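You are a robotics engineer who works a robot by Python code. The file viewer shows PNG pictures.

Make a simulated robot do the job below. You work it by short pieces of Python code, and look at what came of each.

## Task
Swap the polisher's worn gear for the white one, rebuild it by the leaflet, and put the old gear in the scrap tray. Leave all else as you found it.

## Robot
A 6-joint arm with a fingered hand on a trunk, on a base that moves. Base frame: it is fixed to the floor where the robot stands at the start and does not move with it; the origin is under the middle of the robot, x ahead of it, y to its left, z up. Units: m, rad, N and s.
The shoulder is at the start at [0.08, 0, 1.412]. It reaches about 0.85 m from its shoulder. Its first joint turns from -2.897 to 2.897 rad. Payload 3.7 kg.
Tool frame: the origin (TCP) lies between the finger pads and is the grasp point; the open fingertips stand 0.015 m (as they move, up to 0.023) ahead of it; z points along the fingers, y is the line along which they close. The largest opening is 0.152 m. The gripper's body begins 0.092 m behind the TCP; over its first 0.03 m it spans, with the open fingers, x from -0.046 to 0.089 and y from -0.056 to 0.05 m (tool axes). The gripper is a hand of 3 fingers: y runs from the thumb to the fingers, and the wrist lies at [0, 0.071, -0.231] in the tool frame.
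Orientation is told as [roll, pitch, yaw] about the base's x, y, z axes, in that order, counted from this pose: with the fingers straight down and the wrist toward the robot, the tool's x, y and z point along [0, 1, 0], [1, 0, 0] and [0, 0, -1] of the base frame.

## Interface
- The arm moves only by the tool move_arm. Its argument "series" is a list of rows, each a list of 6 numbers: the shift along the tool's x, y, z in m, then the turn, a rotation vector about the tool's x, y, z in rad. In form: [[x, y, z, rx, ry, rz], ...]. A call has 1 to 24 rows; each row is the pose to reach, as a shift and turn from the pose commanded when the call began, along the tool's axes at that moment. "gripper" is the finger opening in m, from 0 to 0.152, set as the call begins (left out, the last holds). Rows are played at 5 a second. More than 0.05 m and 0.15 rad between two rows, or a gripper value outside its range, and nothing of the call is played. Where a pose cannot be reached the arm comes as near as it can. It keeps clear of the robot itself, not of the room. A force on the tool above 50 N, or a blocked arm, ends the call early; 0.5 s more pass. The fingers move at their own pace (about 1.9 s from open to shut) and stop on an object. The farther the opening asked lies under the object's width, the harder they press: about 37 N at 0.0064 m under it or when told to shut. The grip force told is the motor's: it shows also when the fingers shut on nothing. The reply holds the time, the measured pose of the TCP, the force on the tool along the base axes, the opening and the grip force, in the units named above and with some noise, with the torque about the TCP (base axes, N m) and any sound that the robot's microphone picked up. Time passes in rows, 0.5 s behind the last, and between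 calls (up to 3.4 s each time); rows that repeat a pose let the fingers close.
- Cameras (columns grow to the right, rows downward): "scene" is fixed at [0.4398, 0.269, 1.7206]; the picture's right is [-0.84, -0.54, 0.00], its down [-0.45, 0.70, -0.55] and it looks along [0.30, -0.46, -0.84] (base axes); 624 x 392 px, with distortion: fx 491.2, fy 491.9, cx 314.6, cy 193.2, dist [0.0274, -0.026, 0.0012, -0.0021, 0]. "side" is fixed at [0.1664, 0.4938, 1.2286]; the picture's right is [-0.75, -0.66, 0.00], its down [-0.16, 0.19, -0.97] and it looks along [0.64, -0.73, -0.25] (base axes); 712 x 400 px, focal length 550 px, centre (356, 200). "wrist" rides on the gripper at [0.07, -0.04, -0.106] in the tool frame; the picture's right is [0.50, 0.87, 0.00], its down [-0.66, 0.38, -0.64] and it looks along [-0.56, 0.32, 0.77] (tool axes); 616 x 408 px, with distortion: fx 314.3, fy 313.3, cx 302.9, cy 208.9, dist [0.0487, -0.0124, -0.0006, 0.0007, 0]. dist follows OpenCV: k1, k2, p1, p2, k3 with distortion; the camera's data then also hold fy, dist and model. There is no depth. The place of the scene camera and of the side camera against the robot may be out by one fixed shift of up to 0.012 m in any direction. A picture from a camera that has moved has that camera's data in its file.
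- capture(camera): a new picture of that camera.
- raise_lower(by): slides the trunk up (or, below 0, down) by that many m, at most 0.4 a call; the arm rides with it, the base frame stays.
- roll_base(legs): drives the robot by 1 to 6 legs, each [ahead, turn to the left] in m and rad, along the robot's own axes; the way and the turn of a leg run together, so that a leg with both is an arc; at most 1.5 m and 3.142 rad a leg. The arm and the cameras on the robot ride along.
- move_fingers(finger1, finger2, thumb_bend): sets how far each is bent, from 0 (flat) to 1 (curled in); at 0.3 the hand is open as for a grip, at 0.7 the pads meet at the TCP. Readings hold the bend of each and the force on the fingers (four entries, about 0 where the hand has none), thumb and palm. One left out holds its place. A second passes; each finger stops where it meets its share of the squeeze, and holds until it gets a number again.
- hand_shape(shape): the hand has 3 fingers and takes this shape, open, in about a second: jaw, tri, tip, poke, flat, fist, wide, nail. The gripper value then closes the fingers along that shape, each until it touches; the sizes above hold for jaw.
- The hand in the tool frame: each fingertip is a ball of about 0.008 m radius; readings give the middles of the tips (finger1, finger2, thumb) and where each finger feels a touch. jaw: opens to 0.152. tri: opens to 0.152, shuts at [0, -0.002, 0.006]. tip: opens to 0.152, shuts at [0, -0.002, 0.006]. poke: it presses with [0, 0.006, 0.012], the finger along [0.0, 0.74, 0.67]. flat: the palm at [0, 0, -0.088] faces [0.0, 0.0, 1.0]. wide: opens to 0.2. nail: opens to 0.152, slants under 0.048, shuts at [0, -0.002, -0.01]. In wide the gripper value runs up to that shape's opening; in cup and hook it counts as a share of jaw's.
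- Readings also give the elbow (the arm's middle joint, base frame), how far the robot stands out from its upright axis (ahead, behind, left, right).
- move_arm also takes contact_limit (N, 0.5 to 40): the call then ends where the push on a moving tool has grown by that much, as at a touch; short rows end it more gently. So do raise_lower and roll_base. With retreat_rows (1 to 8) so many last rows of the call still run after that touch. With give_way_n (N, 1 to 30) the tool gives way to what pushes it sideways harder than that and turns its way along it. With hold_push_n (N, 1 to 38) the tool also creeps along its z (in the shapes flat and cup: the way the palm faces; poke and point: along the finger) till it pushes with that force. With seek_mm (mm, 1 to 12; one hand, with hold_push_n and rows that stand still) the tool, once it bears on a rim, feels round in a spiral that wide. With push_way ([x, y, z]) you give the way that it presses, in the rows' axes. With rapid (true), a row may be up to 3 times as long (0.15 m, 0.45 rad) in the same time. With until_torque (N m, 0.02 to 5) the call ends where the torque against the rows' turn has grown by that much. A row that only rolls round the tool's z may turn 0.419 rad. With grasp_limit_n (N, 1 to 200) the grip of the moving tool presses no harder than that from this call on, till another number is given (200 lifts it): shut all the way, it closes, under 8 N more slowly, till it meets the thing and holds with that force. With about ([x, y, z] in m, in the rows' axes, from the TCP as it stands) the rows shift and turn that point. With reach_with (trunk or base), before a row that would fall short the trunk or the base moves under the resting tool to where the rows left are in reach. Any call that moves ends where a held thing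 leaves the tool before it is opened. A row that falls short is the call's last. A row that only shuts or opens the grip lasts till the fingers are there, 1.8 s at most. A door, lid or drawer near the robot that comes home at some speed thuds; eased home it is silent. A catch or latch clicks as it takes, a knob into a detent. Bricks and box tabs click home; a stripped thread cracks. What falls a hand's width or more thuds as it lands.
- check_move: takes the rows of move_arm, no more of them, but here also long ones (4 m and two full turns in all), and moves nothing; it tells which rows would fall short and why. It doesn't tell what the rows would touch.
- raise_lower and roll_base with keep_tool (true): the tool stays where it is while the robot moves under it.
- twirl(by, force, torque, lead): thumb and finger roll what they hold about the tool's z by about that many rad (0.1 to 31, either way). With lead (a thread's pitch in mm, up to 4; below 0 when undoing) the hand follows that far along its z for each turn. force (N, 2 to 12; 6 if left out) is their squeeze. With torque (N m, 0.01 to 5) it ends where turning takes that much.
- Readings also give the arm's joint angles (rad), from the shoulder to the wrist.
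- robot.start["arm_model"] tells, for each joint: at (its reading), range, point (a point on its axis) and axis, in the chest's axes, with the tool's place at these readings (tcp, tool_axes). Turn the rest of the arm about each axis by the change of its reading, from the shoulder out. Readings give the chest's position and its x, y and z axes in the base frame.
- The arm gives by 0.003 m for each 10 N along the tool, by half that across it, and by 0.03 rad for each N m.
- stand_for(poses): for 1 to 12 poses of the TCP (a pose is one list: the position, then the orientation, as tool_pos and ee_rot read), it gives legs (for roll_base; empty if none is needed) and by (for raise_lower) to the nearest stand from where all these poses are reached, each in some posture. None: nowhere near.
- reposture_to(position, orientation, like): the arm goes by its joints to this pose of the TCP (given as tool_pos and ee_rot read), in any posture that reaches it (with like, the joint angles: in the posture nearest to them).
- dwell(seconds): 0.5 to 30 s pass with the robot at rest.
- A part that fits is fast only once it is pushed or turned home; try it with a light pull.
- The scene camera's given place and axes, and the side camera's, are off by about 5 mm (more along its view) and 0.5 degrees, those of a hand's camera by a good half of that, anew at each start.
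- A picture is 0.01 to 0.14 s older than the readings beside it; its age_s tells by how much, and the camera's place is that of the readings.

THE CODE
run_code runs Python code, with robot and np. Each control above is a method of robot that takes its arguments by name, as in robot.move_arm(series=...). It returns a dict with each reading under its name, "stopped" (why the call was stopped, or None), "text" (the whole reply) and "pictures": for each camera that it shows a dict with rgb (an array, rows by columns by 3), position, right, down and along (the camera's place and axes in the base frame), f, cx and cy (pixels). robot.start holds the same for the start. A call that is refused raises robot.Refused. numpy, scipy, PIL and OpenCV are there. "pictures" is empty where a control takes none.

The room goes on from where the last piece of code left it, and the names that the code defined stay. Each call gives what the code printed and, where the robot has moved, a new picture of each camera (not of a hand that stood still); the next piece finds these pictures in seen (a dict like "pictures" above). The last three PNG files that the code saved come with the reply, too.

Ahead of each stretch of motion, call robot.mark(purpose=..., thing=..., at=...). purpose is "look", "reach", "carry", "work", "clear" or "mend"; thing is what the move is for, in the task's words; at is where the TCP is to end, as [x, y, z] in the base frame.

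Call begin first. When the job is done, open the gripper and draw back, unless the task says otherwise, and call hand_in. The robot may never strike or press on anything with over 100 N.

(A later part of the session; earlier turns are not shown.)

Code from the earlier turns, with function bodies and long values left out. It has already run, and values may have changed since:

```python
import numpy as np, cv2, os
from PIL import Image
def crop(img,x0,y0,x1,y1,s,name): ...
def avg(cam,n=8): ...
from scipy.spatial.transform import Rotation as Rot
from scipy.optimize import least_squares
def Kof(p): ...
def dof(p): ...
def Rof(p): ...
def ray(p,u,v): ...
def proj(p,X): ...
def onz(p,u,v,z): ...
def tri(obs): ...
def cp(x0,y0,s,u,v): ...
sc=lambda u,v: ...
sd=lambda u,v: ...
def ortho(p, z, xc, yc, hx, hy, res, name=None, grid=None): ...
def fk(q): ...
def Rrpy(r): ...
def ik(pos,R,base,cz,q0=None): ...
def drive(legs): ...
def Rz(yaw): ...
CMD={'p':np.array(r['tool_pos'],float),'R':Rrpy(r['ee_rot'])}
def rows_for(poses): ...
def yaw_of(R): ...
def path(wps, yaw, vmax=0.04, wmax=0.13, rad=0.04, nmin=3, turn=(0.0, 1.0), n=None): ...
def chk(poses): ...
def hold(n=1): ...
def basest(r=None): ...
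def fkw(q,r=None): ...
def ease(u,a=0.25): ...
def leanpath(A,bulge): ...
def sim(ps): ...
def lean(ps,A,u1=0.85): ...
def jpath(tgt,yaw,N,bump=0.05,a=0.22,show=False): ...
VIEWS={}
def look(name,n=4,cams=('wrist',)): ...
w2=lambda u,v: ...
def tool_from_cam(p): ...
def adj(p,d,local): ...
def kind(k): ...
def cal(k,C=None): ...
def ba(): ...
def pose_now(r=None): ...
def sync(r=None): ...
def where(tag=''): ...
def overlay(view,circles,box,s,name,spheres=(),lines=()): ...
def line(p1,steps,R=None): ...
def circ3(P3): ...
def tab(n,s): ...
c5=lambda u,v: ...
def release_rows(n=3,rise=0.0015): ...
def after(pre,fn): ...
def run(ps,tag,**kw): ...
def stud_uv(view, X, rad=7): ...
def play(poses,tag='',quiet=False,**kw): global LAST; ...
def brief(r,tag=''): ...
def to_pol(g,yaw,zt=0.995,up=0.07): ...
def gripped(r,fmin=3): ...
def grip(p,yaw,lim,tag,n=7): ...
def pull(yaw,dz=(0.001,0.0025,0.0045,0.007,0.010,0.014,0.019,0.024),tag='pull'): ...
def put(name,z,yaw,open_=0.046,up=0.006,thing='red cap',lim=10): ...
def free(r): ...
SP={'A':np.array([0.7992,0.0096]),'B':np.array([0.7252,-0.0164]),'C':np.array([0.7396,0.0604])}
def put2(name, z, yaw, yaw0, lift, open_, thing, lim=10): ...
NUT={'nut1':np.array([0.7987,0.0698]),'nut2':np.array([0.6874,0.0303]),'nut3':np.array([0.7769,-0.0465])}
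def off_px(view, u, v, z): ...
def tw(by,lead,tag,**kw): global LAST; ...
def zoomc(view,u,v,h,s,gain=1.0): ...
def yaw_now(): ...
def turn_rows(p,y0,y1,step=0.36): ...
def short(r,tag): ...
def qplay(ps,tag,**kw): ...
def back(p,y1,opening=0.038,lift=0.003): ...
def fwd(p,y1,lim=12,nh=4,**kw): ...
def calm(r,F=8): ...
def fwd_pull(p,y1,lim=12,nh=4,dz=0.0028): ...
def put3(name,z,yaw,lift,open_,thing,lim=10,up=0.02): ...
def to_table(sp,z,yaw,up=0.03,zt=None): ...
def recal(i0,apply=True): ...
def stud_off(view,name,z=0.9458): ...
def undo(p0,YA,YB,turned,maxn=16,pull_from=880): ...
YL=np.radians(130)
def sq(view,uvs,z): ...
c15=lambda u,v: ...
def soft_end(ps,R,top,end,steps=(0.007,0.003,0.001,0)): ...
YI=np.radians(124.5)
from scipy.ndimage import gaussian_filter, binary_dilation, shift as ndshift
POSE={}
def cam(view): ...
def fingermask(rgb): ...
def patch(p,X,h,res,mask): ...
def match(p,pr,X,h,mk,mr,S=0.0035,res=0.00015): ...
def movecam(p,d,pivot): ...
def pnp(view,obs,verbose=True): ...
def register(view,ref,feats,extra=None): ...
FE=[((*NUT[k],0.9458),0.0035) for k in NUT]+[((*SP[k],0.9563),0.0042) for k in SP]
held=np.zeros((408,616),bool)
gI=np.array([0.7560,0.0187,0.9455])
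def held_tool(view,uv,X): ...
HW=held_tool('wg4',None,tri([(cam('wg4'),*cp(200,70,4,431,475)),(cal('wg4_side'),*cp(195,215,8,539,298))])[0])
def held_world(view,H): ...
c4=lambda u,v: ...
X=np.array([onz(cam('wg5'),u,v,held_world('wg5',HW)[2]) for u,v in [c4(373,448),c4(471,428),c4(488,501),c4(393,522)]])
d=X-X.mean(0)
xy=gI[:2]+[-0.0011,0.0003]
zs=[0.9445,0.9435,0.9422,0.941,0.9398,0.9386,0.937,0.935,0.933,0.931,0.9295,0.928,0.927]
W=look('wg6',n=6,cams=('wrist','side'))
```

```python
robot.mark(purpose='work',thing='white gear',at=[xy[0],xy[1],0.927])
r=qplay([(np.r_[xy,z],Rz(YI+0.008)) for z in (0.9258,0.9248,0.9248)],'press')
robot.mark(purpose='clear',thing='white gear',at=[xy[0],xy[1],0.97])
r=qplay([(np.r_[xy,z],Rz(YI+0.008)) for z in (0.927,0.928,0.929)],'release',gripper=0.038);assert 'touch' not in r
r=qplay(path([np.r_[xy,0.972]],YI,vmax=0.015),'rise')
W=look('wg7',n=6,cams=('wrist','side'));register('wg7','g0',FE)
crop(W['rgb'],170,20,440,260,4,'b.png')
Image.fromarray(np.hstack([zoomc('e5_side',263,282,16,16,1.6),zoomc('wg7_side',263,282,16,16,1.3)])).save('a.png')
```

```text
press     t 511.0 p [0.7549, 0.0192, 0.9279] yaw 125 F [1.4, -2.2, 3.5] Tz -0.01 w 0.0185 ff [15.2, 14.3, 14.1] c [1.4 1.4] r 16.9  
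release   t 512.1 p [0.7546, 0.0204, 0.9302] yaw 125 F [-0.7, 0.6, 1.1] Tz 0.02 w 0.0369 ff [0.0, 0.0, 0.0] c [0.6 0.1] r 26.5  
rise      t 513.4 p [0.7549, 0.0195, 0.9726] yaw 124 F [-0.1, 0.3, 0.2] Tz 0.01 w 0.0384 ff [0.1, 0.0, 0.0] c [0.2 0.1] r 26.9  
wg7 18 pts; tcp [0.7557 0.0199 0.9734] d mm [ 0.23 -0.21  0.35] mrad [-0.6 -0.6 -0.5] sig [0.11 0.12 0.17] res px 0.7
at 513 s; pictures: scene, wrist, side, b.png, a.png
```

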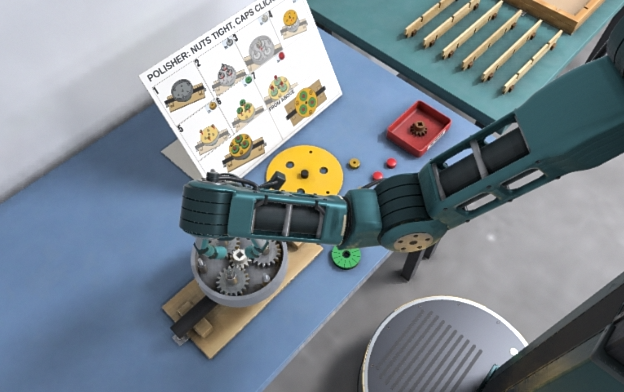

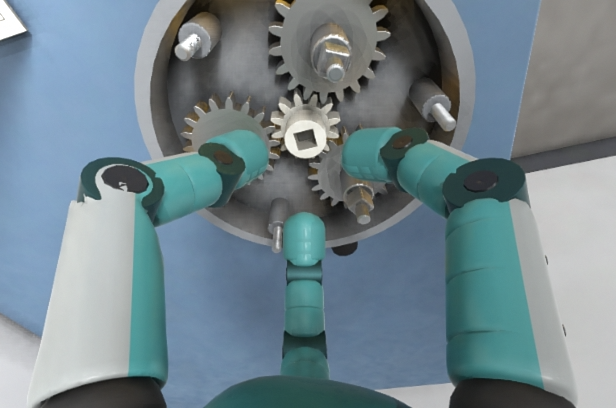

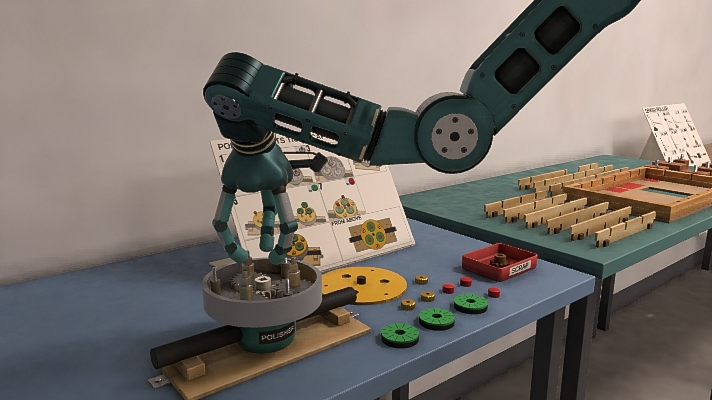

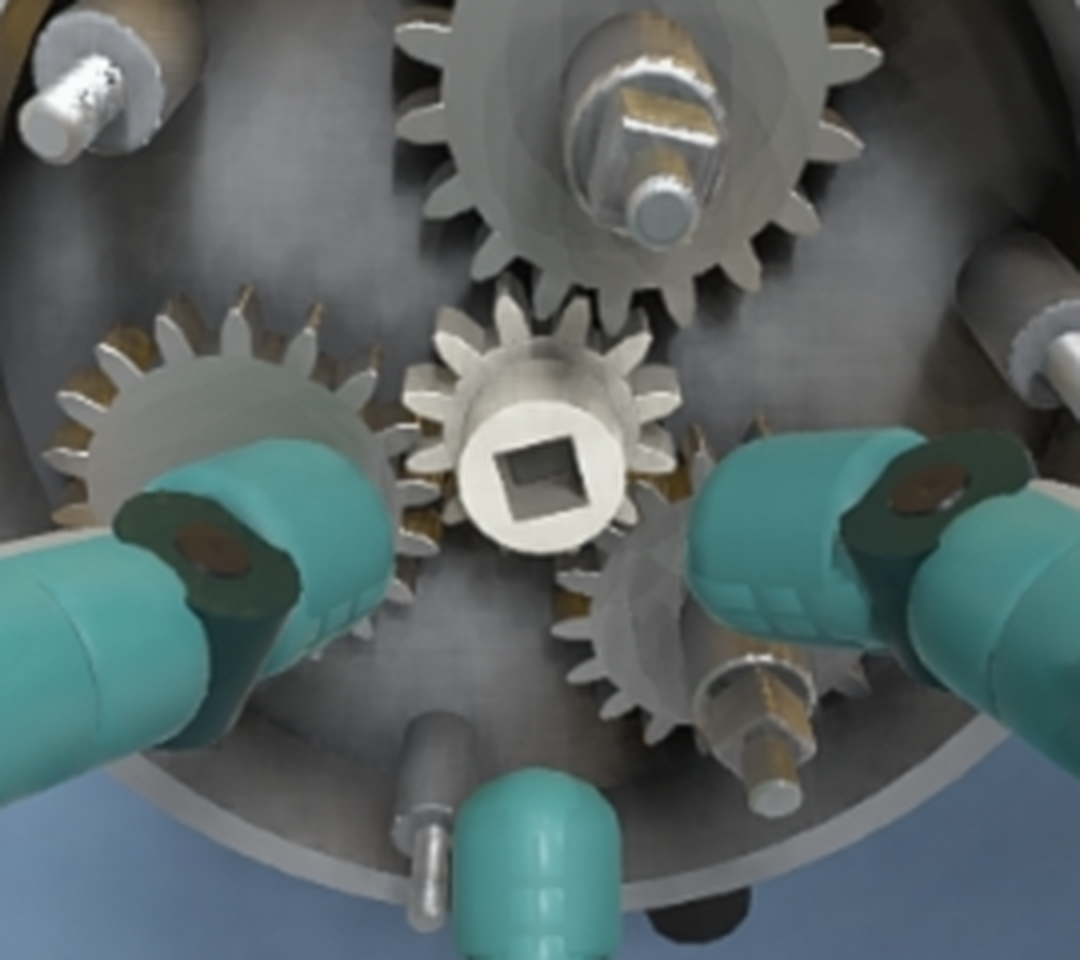

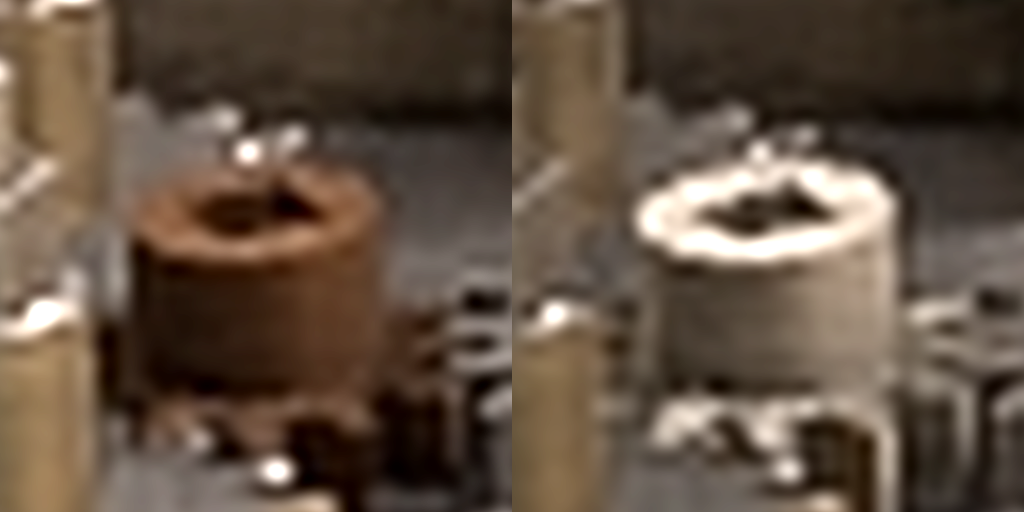

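```python
def approach(wps,g,yaw,hov=0.024,vmax=0.04,rad=0.05,turn=(0.04,0.88),steps=(0.016,0.008,0.003,0.0)):
    g=np.array(g,float)
    ps=path(list(wps)+[g+[0,0,hov]],yaw,rad=rad,vmax=vmax,turn=turn,wmax=0.142)
    return ps+[(g+[0,0,d],ps[-1][1]) for d in steps if d<hov]
Xk,o=off_px('put_lid',302.3,184,0.837);print(Xk,o)
g=np.array([0.7903,-0.2452,0.8425])
robot.mark(purpose='reach',thing='lid',at=g.tolist())
p=CMD['p']
ps=approach([[p[0],p[1],0.992],[0.775,-0.14,0.985],[g[0],g[1],0.91]],g,YL)
r=run(ps,'to lid',gripper=0.034)
W=look('k4',n=6);Image.fromarray(np.hstack([VIEWS['put_lid']['rgb'],W['rgb']])).save('a.png')
look('e6',cams=('scene','side'),n=8);ortho(cal('e6_scene'),0.911,0.7545,0.018,0.08,0.08,0.0002,'b.png',0.02)
```

```text
[ 0.7901 -0.2475  0.837 ] [-0.0001 -0.002   0.    ]
n 16 err 0.0 q6min -1.9 q7 -2.21 -1.76 elbow 1.25 step 0.039 0.013
to lid t 516.8 pos [0.7911, -0.2454, 0.843] rot [0.0, -0.005, 2.264] F [-0.8, -0.2, -0.1] T [0.02, -0.02, -0.01] w 0.0345 g 0.0 ff [0.0, 0.0, 0.0, 0.1, 0.0, 0.1] stop None
    read-cmd mm [ 0.8 -0.2  0.5] mrad [ 4.  3. -5.] tips [[0.0229, 0.0129, 0.0063], [-0.0206, 0.0124, 0.0056], [-0.0002, -0.0252, 0.0062]]
at 517 s; pictures: scene, wrist, side, a.png, b.png
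```

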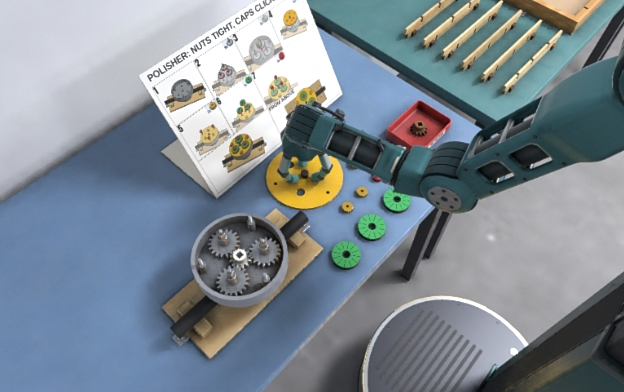

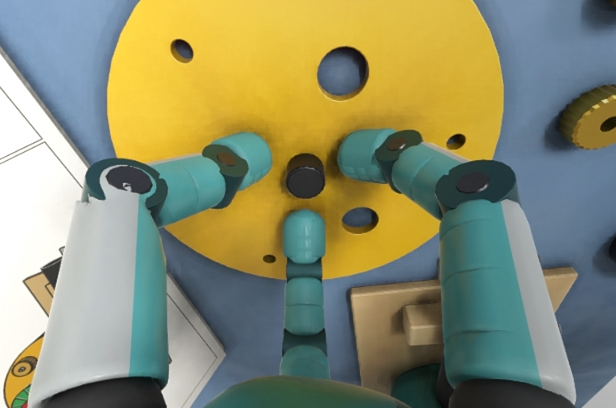

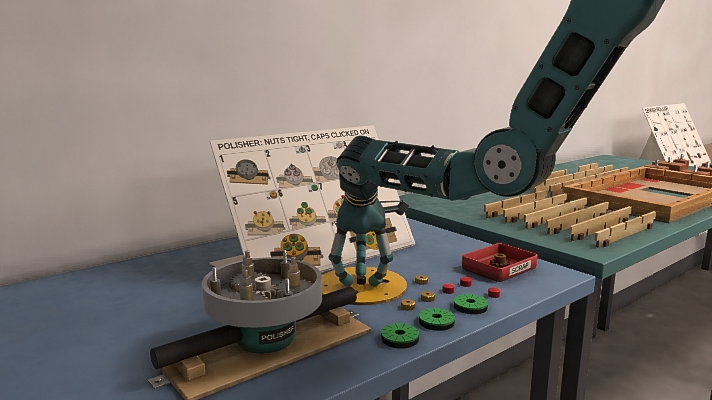

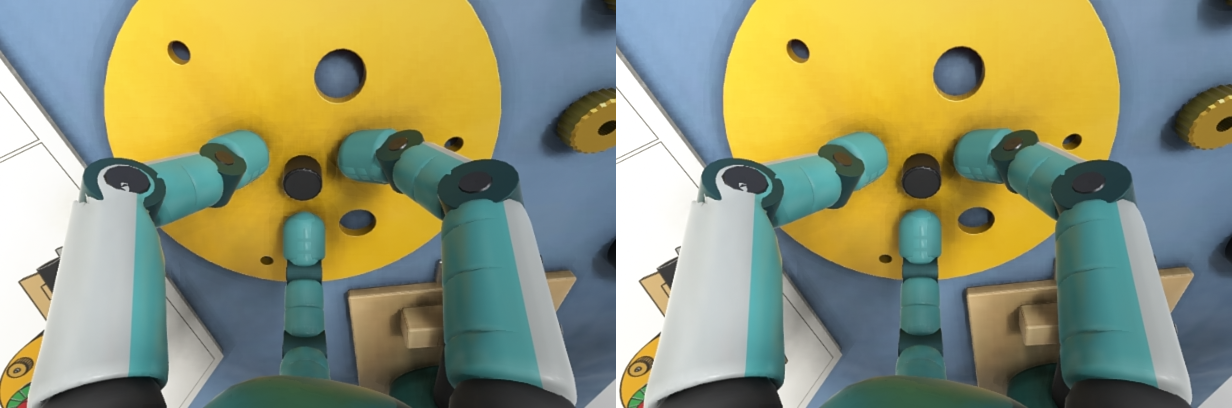

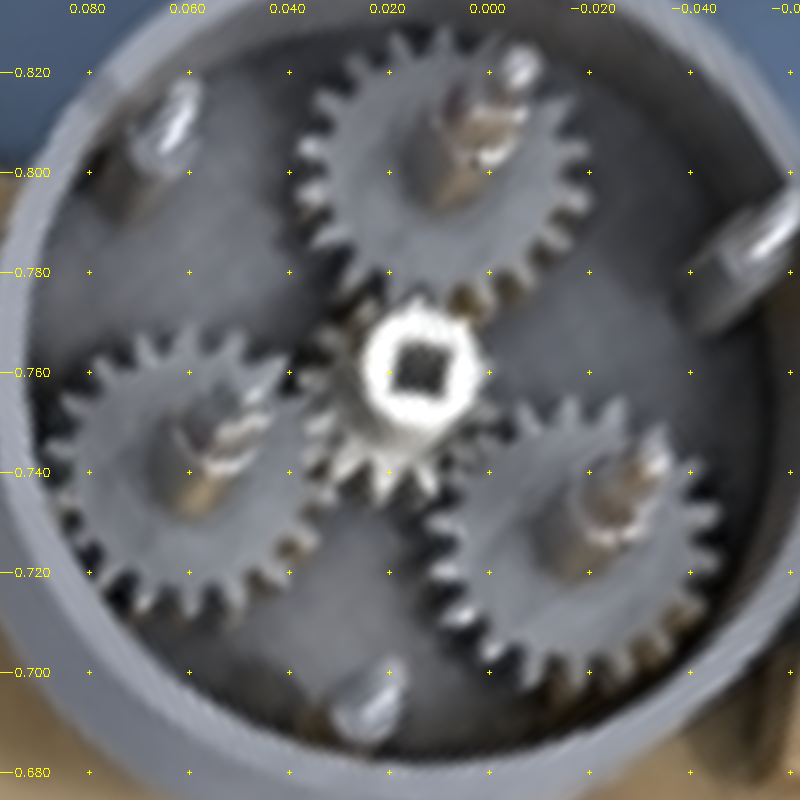

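```python
r=grip(g+[-0.0002,-0.0004,-0.0005],YL,22,'grip knob',n=7);assert gripped(r,8)
look('k5',n=6)
hL=np.array([0.7540,0.0184,0.997])
robot.mark(purpose='carry',thing='lid',at=[hL[0],hL[1],0.951])
p=CMD['p']
pre=[(p+[0,0,d],Rz(YL)) for d in (0.002,0.007)]
ps=after(pre,lambda:path([[p[0]-0.003,p[1],0.999],hL],YL,rad=0.045,vmax=0.034))
ps+=[(hL-[0,0,d],Rz(YL)) for d in (0.003,0.007)]
r=run(ps,'carry lid');assert gripped(r,8)
W=look('k6',n=6,cams=('wrist','side','scene'));Image.fromarray(np.hstack([VIEWS['k1']['rgb'],W['rgb']])).save('a.png');crop(VIEWS['k6_side']['rgb'],190,205,335,320,8,'c.png')
```

```text
grip knob t 519.4 pos [0.7908, -0.2456, 0.842] rot [0.0, -0.005, 2.264] F [0.7, -0.7, -0.4] T [0.03, 0.03, -0.05] w 0.0142 g 16.4 ff [14.4, 13.3, 0.0, 0.0, 13.3, 0.0] stop None
   >> mean force: [-0.36, -0.19, 0.02]
   >> touch: [[0.0084, 0.0056, 0.0064], [-0.0072, 0.0039, 0.0065], [-0.0002, -0.009, 0.0051]]
    read-cmd mm [ 0.7  0.  -0. ] mrad [ 4.  3. -5.] tips [[0.0128, 0.0067, 0.005], [-0.0104, 0.0069, 0.0057], [-0.0005, -0.0141, 0.005]]
n 21 err 0.0 q6min -1.88 q7 -2.35 -1.87 elbow 1.26 step 0.033 0.0
carry lid t 524.2 pos [0.755, 0.0178, 0.9908] rot [0.0, -0.005, 2.264] F [-0.4, 0.8, -3.3] T [0.01, 0.01, 0.03] w 0.0144 g 22.5 ff [19.5, 19.2, 0.1, 0.0, 19.6, 0.1] stop None
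   >> touch: [[0.0081, 0.0046, 0.0057], [-0.0074, 0.0037, 0.0054], [-0.0008, -0.0092, 0.0049]]
    read-cmd mm [ 1.  -0.6  0.8] mrad [ 4.  3. -5.] tips [[0.0128, 0.0067, 0.005], [-0.0111, 0.0065, 0.005], [-0.0005, -0.0141, 0.005]]
at 524 s; pictures: scene, wrist, side, a.png, c.png
```

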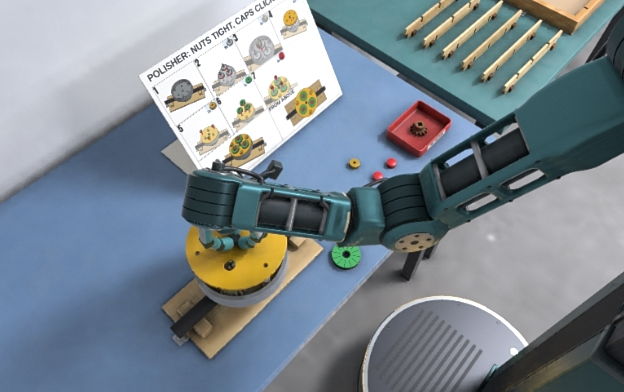

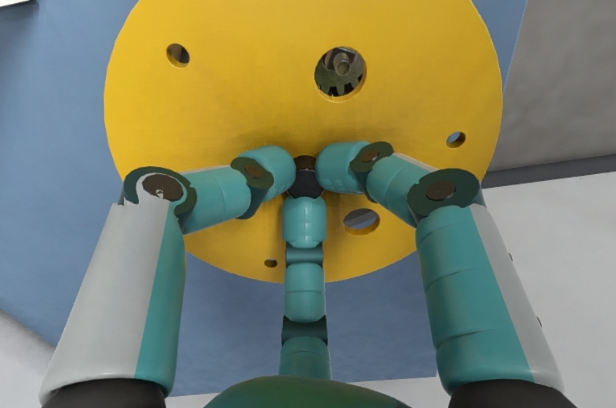

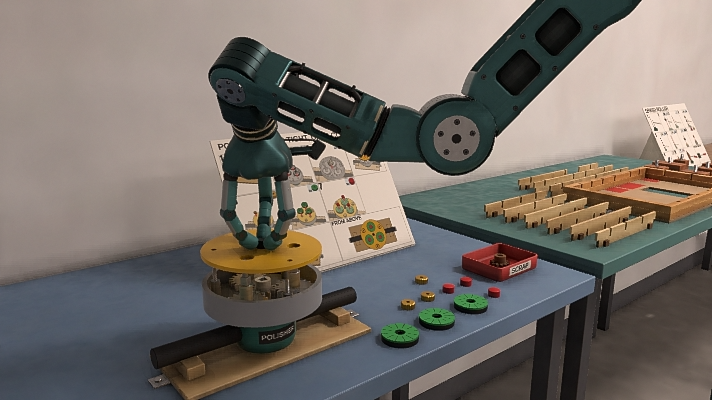

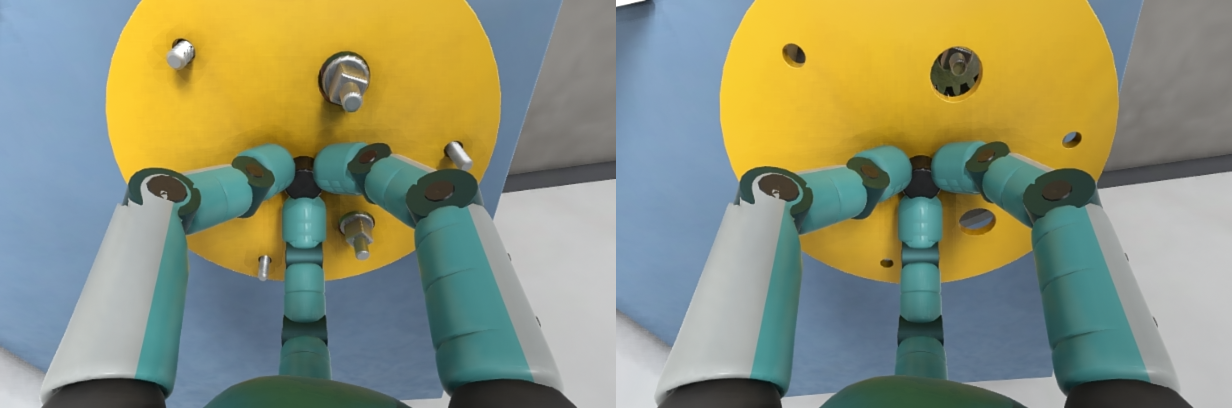

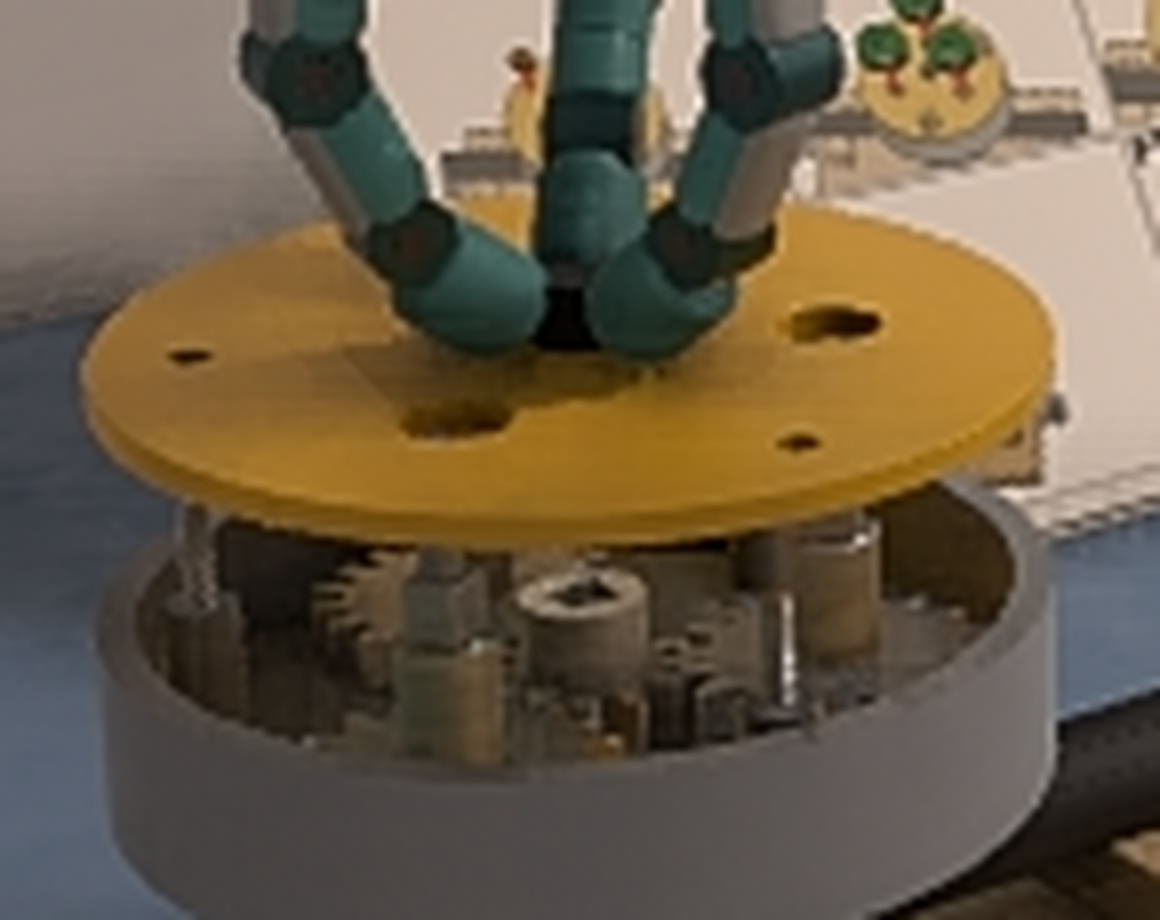

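```python
def yellow_edges(view,extra=None):
    f=VIEWS[view]['rgb'].astype(np.float32);y=(f[...,0]-f[...,2])/(f[...,0]+f[...,2]+1)
    Y_=gaussian_filter(np.clip((f[...,0]-f[...,2]),-20,400),0.6);bg=cv2.dilate(Y_,np.ones((7,7),np.uint8));lo=cv2.erode(Y_,np.ones((7,7),np.uint8))
    Dn=Y_-0.5*(bg+lo);okc=(bg>85)&(lo<0.3*bg)&~fingermask(VIEWS[view]['rgb'])
    okc[140:215,270:340]=False
    pts_=[]
    a,b_=Dn[:,:-1],Dn[:,1:];i,j=np.nonzero((a*b_<0)&okc[:,:-1]&okc[:,1:]);pts_.append(np.c_[j+a[i,j]/(a[i,j]-b_[i,j]),i])
    a,b_=Dn[:-1],Dn[1:];i,j=np.nonzero((a*b_<0)&okc[:-1]&okc[1:]);pts_.append(np.c_[j,i+a[i,j]/(a[i,j]-b_[i,j])])
    return np.vstack(pts_)
A0=np.radians(-11.1)
def lidres(x,o,D,geo,holes=True):
    R=Rot.from_rotvec(x[3:6]).as_matrix();ol=R.T@(o-x[:3]);Dl=D@R
    Pt=ol[:2]+Dl[:,:2]*(-ol[2]/Dl[:,2])[:,None];Pb=ol[:2]+Dl[:,:2]*((-0.005-ol[2])/Dl[:,2])[:,None]
    rs=[np.minimum(np.linalg.norm(Pt,axis=1),np.linalg.norm(Pb,axis=1))-geo[0]]
    for k in range(3 if holes else 0):
        for rad_,rh,da in ((geo[1],geo[2],0),(geo[3],geo[4],np.pi/3)):
            a_=A0+k*2*np.pi/3+da;c=rad_*np.array([np.cos(a_),np.sin(a_)])
            rs.append(np.maximum(np.linalg.norm(Pt-c,axis=1),np.linalg.norm(Pb-c,axis=1))-rh)
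    rs=np.array(rs);return rs[np.abs(rs).argmin(0),np.arange(rs.shape[1])]
GEO=np.array([0.086,0.045,0.0098,0.068,0.0038])
def fitlid(view,x0,fitgeo=False,holes=True,show=None):
    p=cam(view);uv=yellow_edges(view);n=cv2.undistortPoints(uv.reshape(-1,1,2).astype(float),Kof(p),dof(p))[:,0]
    D=np.c_[n,np.ones(len(n))]@Rof(p);o=np.array(p['position']);x=np.array(x0,float);geo=GEO.copy()
    for th in (0.005,0.0015,0.0006):
        keep=np.abs(lidres(x,o,D,geo,holes))<th
        if fitgeo:
            s=least_squares(lambda v:lidres(v[:6],o,D[keep],np.r_[geo[0],v[6:]],holes)*1000,np.r_[x,geo[1:]],x_scale=0.001,loss='soft_l1',f_scale=0.3);x=s.x[:6];geo[1:]=s.x[6:]
        else:
            s=least_squares(lambda v:np.r_[lidres(v,o,D[keep],geo,holes)*1000,1e-3*v[5]],x,x_scale=0.001,loss='soft_l1',f_scale=0.3);x=s.x
    print(view,'centre',x[:3],'rot deg',np.degrees(x[3:]).round(2),'n',keep.sum(),'rms mm %.2f'%np.std(s.fun),geo if fitgeo else '')
    return x,geo
x2,geo=fitlid('k2',[0.7545,0.0185,0.978,0,0,0],True);GEO=geo
x6,_=fitlid('k6',[0.7545,0.0185,0.973,0,0,0.04])
x5,_=fitlid('k5',[0.79,-0.246,0.825,0,0,0.03])
x4,_=fitlid('k4',[0.79,-0.246,0.825,0,0,0.01])
x1,_=fitlid('k1',[0.7545,0.0185,0.9337,0,0,0],holes=False)
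x0_,_=fitlid('k0',[0.7545,0.0185,0.9337,0,0,0],holes=False)
```

```text
k2 centre [0.7537 0.0188 0.9794] rot deg [-0.03  0.54  2.11] n 703 rms mm 0.12 [0.086  0.0452 0.0099 0.0683 0.004 ]
k6 centre [0.7545 0.0164 0.9759] rot deg [ 0.48 -1.39  3.7 ] n 688 rms mm 0.13 
k5 centre [ 0.7899 -0.2468  0.8258] rot deg [ 0.11 -0.37  2.65] n 788 rms mm 0.13 
k4 centre [ 0.788  -0.2464  0.8266] rot deg [ 0.14 -0.37  2.58] n 688 rms mm 0.13 
k1 centre [0.7551 0.0178 0.9334] rot deg [ 0.29 -0.26 -7.51] n 206 rms mm 0.08 
k0 centre [0.7546 0.0184 0.9341] rot deg [-0.07 -0.18  4.93] n 229 rms mm 0.08
at 524 s; pictures: none, as the robot has not moved
```

```python
RL=Rot.from_rotvec(np.radians([-0.4,1.1,-3.1])).as_matrix()@CMD['R']
pL=CMD['p']+[0.0003,0.0014,0]
ps=[(np.r_[(CMD['p'][:2]+pL[:2])/2,0.988],Rot.from_rotvec(np.radians([-0.2,0.55,-1.55])).as_matrix()@CMD['R'])]+[(np.r_[pL[:2],z],RL) for z in (0.984,0.979,0.974,0.9705,0.969)]
r=play(ps,'lid over pins')
W=look('k7',n=6,cams=('wrist','side'));x7,_=fitlid('k7',[0.7545,0.0185,0.954,0,0,0.01])
crop(W['rgb'],140,10,480,290,3,'a.png');crop(VIEWS['k7_side']['rgb'],190,225,335,320,8,'c.png')
```

```text
lid over pins t 525.9 pos [0.7538, 0.0193, 0.9695] rot [0.017, -0.008, 2.216] F [0.6, -0.3, -2.6] T [0.0, -0.02, 0.02] w 0.0144 g 22.0 ff [19.7, 19.3, 0.0, 0.0, 19.7, 0.1] stop None
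   >> touch: [[0.0074, 0.0047, 0.0065], [-0.0077, 0.004, 0.0045], [0.0004, -0.0095, 0.0053]]
    read-cmd mm [-0.5 -0.5  0.5] mrad [ 3. -1.  1.] tips [[0.0128, 0.0067, 0.005], [-0.0111, 0.0065, 0.005], [-0.0005, -0.0141, 0.005]]
k7 centre [0.7534 0.0174 0.9537] rot deg [-0.09 -0.58  0.83] n 490 rms mm 0.15
at 526 s; pictures: scene, wrist, side, a.png, c.png
```

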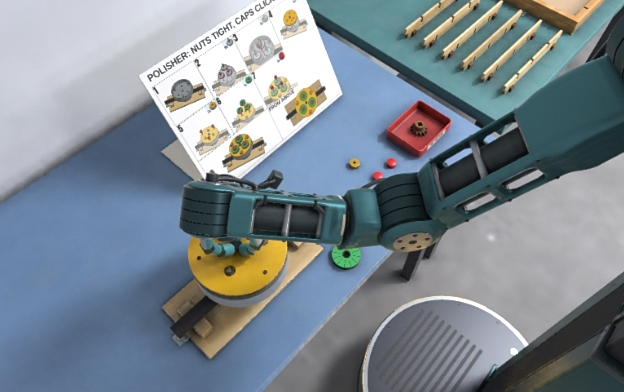

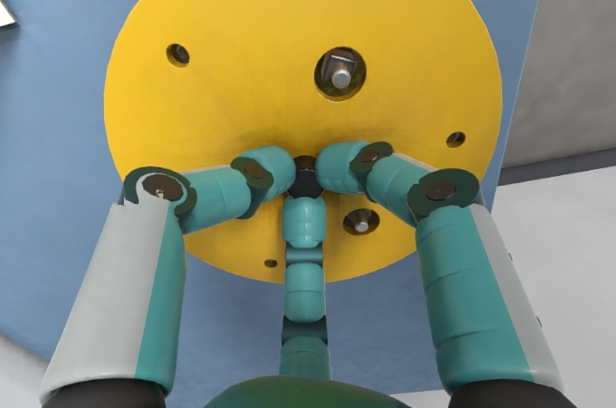

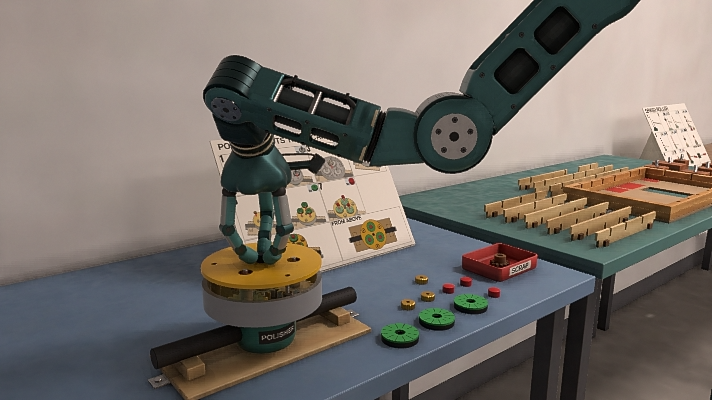

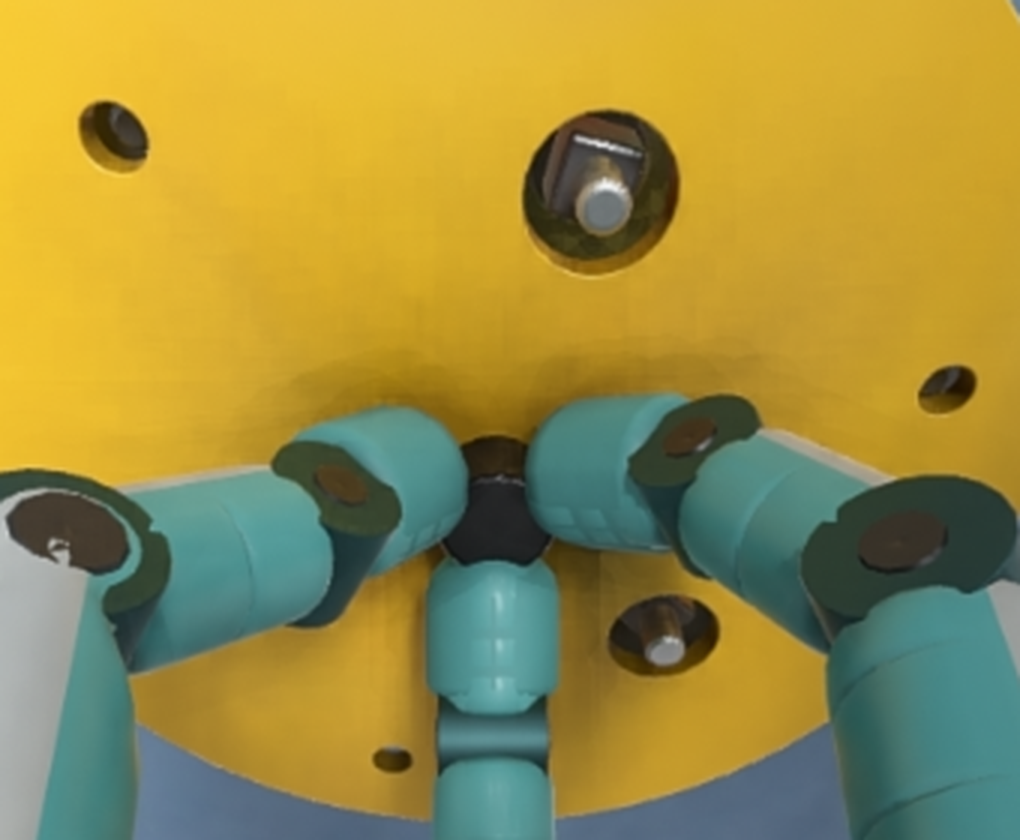

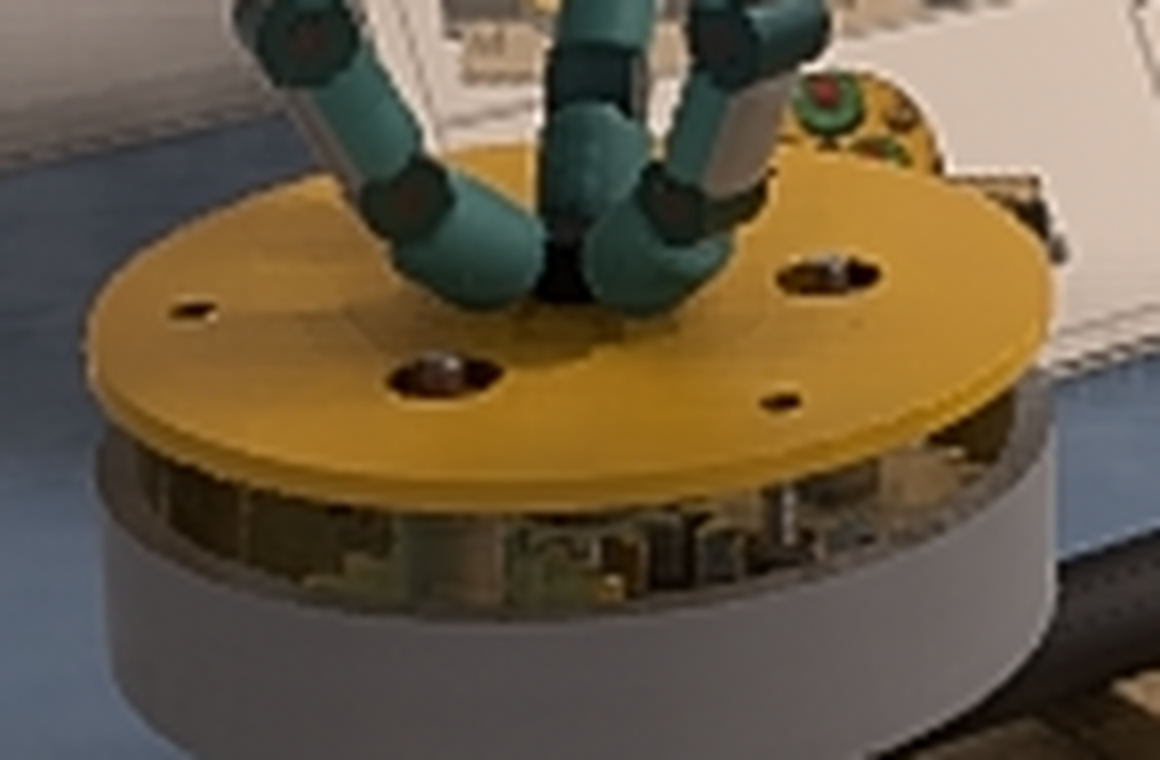

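```python
c3=lambda u,v: cp(140,10,3,u,v);c4=lambda u,v: cp(170,20,4,u,v)
ref={'pinB':onz(cam('wg7'),*c4(660.5,216),0.9563),'pinC':onz(cam('wg7'),*c4(775,799),0.9563),'stud3':onz(cam('wg7'),*c4(46,135),0.9458)}
now={'pinB':c3(603,210),'pinC':c3(664,652),'stud3':c3(124,130)}
for k in ref: print(k,ref[k],onz(cam('k7'),*now[k],ref[k][2]))
print('studs in g0 frame',onz(cam('wg7'),*w2(2*448.5,2*124),0.9458),onz(cam('wg7'),*c4(428,915),0.9458))
pnp('k7',[(ref[k],np.array(now[k])) for k in ref])
x7,_=fitlid('k7',x7)
```

```text
pinB [ 0.7255 -0.0158  0.9563] [ 0.7244 -0.0162  0.9563]
pinC [0.7397 0.0619 0.9563] [0.7387 0.0609 0.9563]
stud3 [ 0.7786 -0.0458  0.9458] [ 0.7781 -0.0462  0.9458]
studs in g0 frame [0.6872 0.0312 0.9458] [0.7998 0.0719 0.9458]
k7 3 pts; tcp [0.7557 0.0195 0.969 ] d mm [0.96 0.39 0.02] mrad [ 5.3  2.6 -1.6] sig [0.2  0.15 0.34] res px 0.63
k7 centre [0.7544 0.0179 0.9537] rot deg [ 0.22 -0.43  0.74] n 490 rms mm 0.15
at 526 s; pictures: none, as the robot has not moved
```

```python
xy=pL[:2]+[0.0007,0.0010]
zs=[0.968,0.9665,0.965,0.9635,0.962,0.960,0.958,0.956,0.954,0.952,0.9505,0.949,0.948]
r=play([(np.r_[xy,z],RL) for z in zs],'lid down',contact_limit=5)
W=look('k8',n=6,cams=('wrist','side'));x8,_=fitlid('k8',[0.7545,0.0185,0.934,0,0,0.01],holes=False)
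crop(W['rgb'],140,10,480,290,3,'a.png');crop(VIEWS['k8_side']['rgb'],190,225,335,320,8,'c.png');print(CMD['p'])
```

```text
lid down t 529.0 pos [0.7562, 0.0206, 0.9487] rot [0.017, -0.008, 2.216] F [0.2, -1.4, -2.6] T [0.03, 0.0, -0.03] w 0.0145 g 21.7 ff [19.8, 19.3, 0.0, 0.1, 20.0, 0.0] stop None
   >> touch: [[0.0082, 0.0054, 0.0064], [-0.0068, 0.0039, 0.0047], [-0.0006, -0.0084, 0.0048]]
    read-cmd mm [ 1.2 -0.2  0.7] mrad [ 3. -1.  1.] tips [[0.0128, 0.0067, 0.005], [-0.0111, 0.0065, 0.005], [-0.0005, -0.0141, 0.005]]
k8 centre [0.7543 0.0182 0.9344] rot deg [ 0.14 -0.35  9.41] n 198 rms mm 0.08 
[0.755  0.0208 0.948 ]
at 529 s; pictures: scene, wrist, side, a.png, c.png
```

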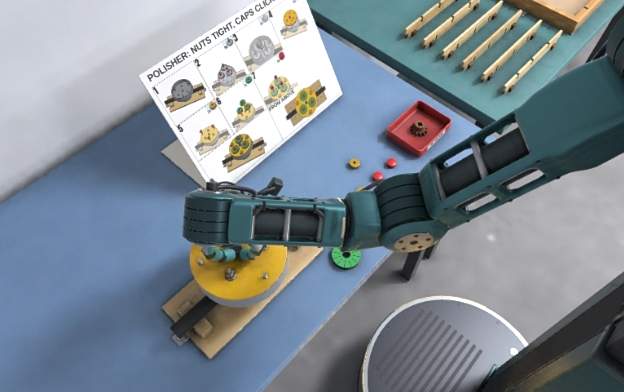

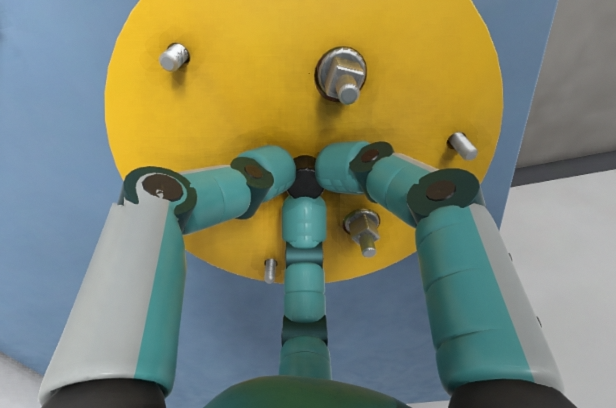

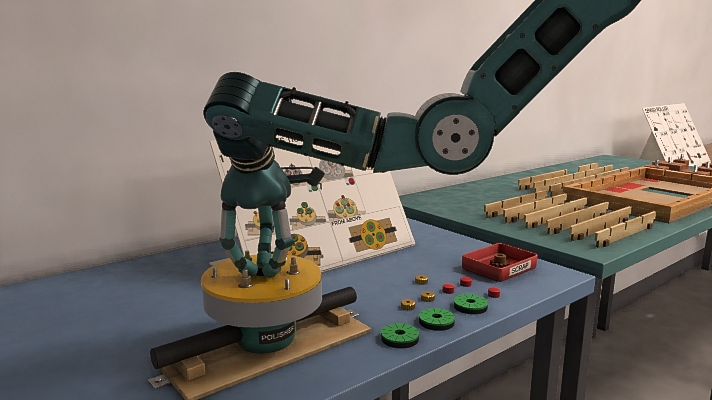

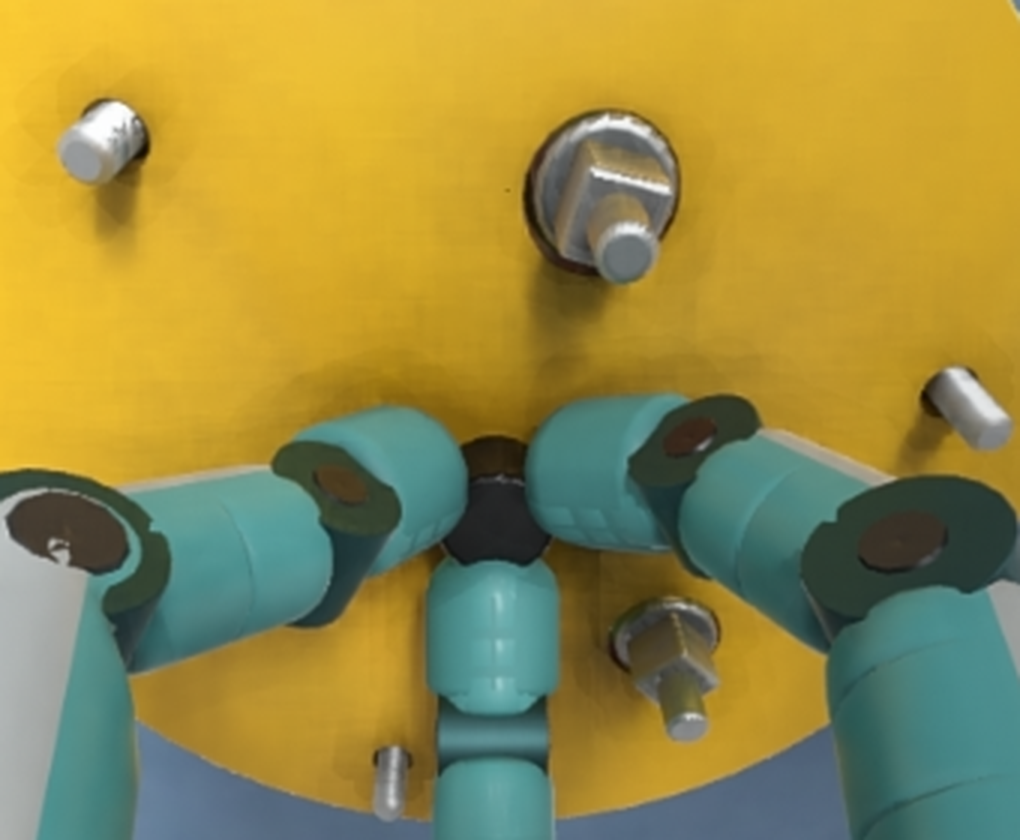

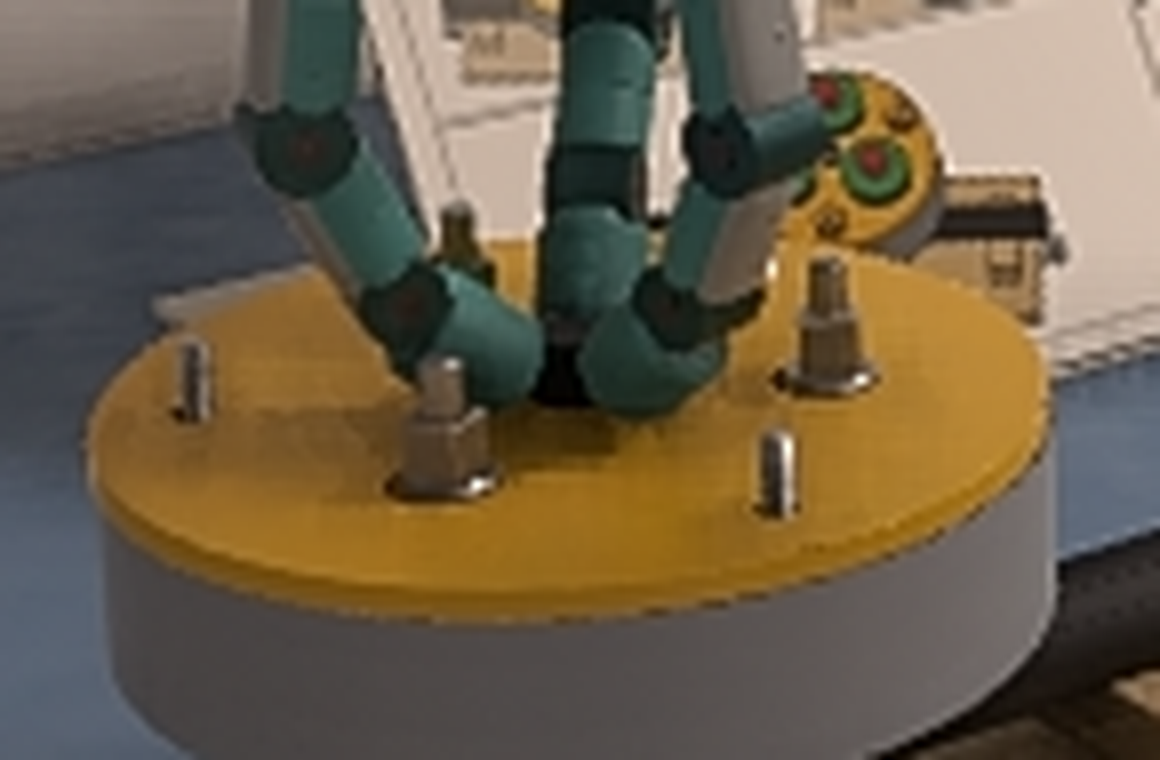

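```python
r=qplay([(np.r_[xy,z],RL) for z in (0.9468,0.9458)],'seat lid',grasp_limit_n=14)
robot.mark(purpose='clear',thing='lid',at=[xy[0],xy[1],0.95])
r=qplay([(np.r_[xy,z],RL) for z in (0.948,0.950,0.951)],'release',gripper=0.036);print(r.get('touch'));assert free(r)
look('k9',n=6)
def part_xy(view,u,v,z):
    X,o=off_px(view,u,v,z);print(view,X,(o*1000).round(1));return X
c15=lambda u,v: cp(0,0,1.5,u,v)
NX={'nut2':part_xy('put_nut2',*c15(454,269),0.830),'nut3':part_xy('put_nut3',*c15(456,278),0.830),'nut1':part_xy('put_nut1',*c15(455.5,278),0.830)}
part_xy('put_nut3',*c15(525,379),0.830);part_xy('put_nut1',*c15(653,360),0.830);part_xy('put_nut1',*c15(648,443),0.830)
def from_pol(g,yaw,zt=0.99):
    p=CMD['p'];g=np.array(g,float)
    mid=[0.5*(p[0]+g[0]),min(-0.11,0.35*p[1]+0.65*g[1]),zt-0.008] if g[1]<-0.2 else [0.3*p[0]+0.7*g[0],0.3*p[1]+0.7*g[1],zt-0.004]
    return approach([[p[0],p[1],zt],mid,[g[0],g[1],g[2]+0.075]],g,yaw,rad=0.04)
g=np.r_[NX['nut2'][:2],0.8375];YN=np.radians(120)
robot.mark(purpose='reach',thing='nut',at=g.tolist())
r=run(from_pol(g,YN),'to nut',gripper=0.038)
W=look('pn0',n=4);crop(W['rgb'],200,90,420,310,4,'a.png')
look('e7',cams=('scene','side'),n=8)
Image.fromarray(np.vstack([np.array(Image.fromarray(VIEWS[v]['rgb'][240:310,195:330]).resize((945,490),Image.LANCZOS)) for v in ('e4_side','e7_side')])).save('c.png')
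```

```text
seat lid  t 529.9 p [0.7561, 0.0208, 0.9485] yaw 127 F [-0.3, -1.9, 3.0] Tz 0.02 w 0.0145 ff [15.4, 14.3, 14.0] c [ 0.8 -0.3] r 13.9  
release   t 531.0 p [0.7558, 0.0215, 0.9519] yaw 127 F [0.1, 0.4, 0.2] Tz -0.02 w 0.0342 ff [0.1, 0.0, 0.0] c [0.5 0.2] r 24.9  
None
put_nut2 [ 0.6668 -0.2257  0.83  ] [ 0.2 -0.8  0. ]
put_nut3 [ 0.661  -0.2773  0.83  ] [-0.3 -0.3  0. ]
put_nut1 [ 0.7132 -0.3355  0.83  ] [0.4 0.9 0. ]
put_nut3 [ 0.668  -0.2257  0.83  ] [ 6.7 51.4  0. ]
put_nut1 [ 0.6598 -0.2774  0.83  ] [-53.  59.   0.]
put_nut1 [ 0.6664 -0.226   0.83  ] [-46.4 110.3   0. ]
n 17 err 0.0 q6min -1.94 q7 -2.09 -1.74 elbow 1.23 step 0.038 0.016
to nut t 534.7 pos [0.6674, -0.2262, 0.8382] rot [0.001, -0.001, 2.096] F [-0.5, -0.4, 0.0] T [0.02, -0.01, 0.01] w 0.0381 g 0.1 ff [0.0, 0.1, 0.0, 0.1, 0.1, 0.1] stop None
    read-cmd mm [ 0.6 -0.5  0.7] mrad [0. 1. 2.] tips [[0.0235, 0.0129, 0.0056], [-0.0235, 0.014, 0.0061], [-0.0001, -0.0276, 0.0063]]
at 535 s; pictures: scene, wrist, side, a.png, c.png
```

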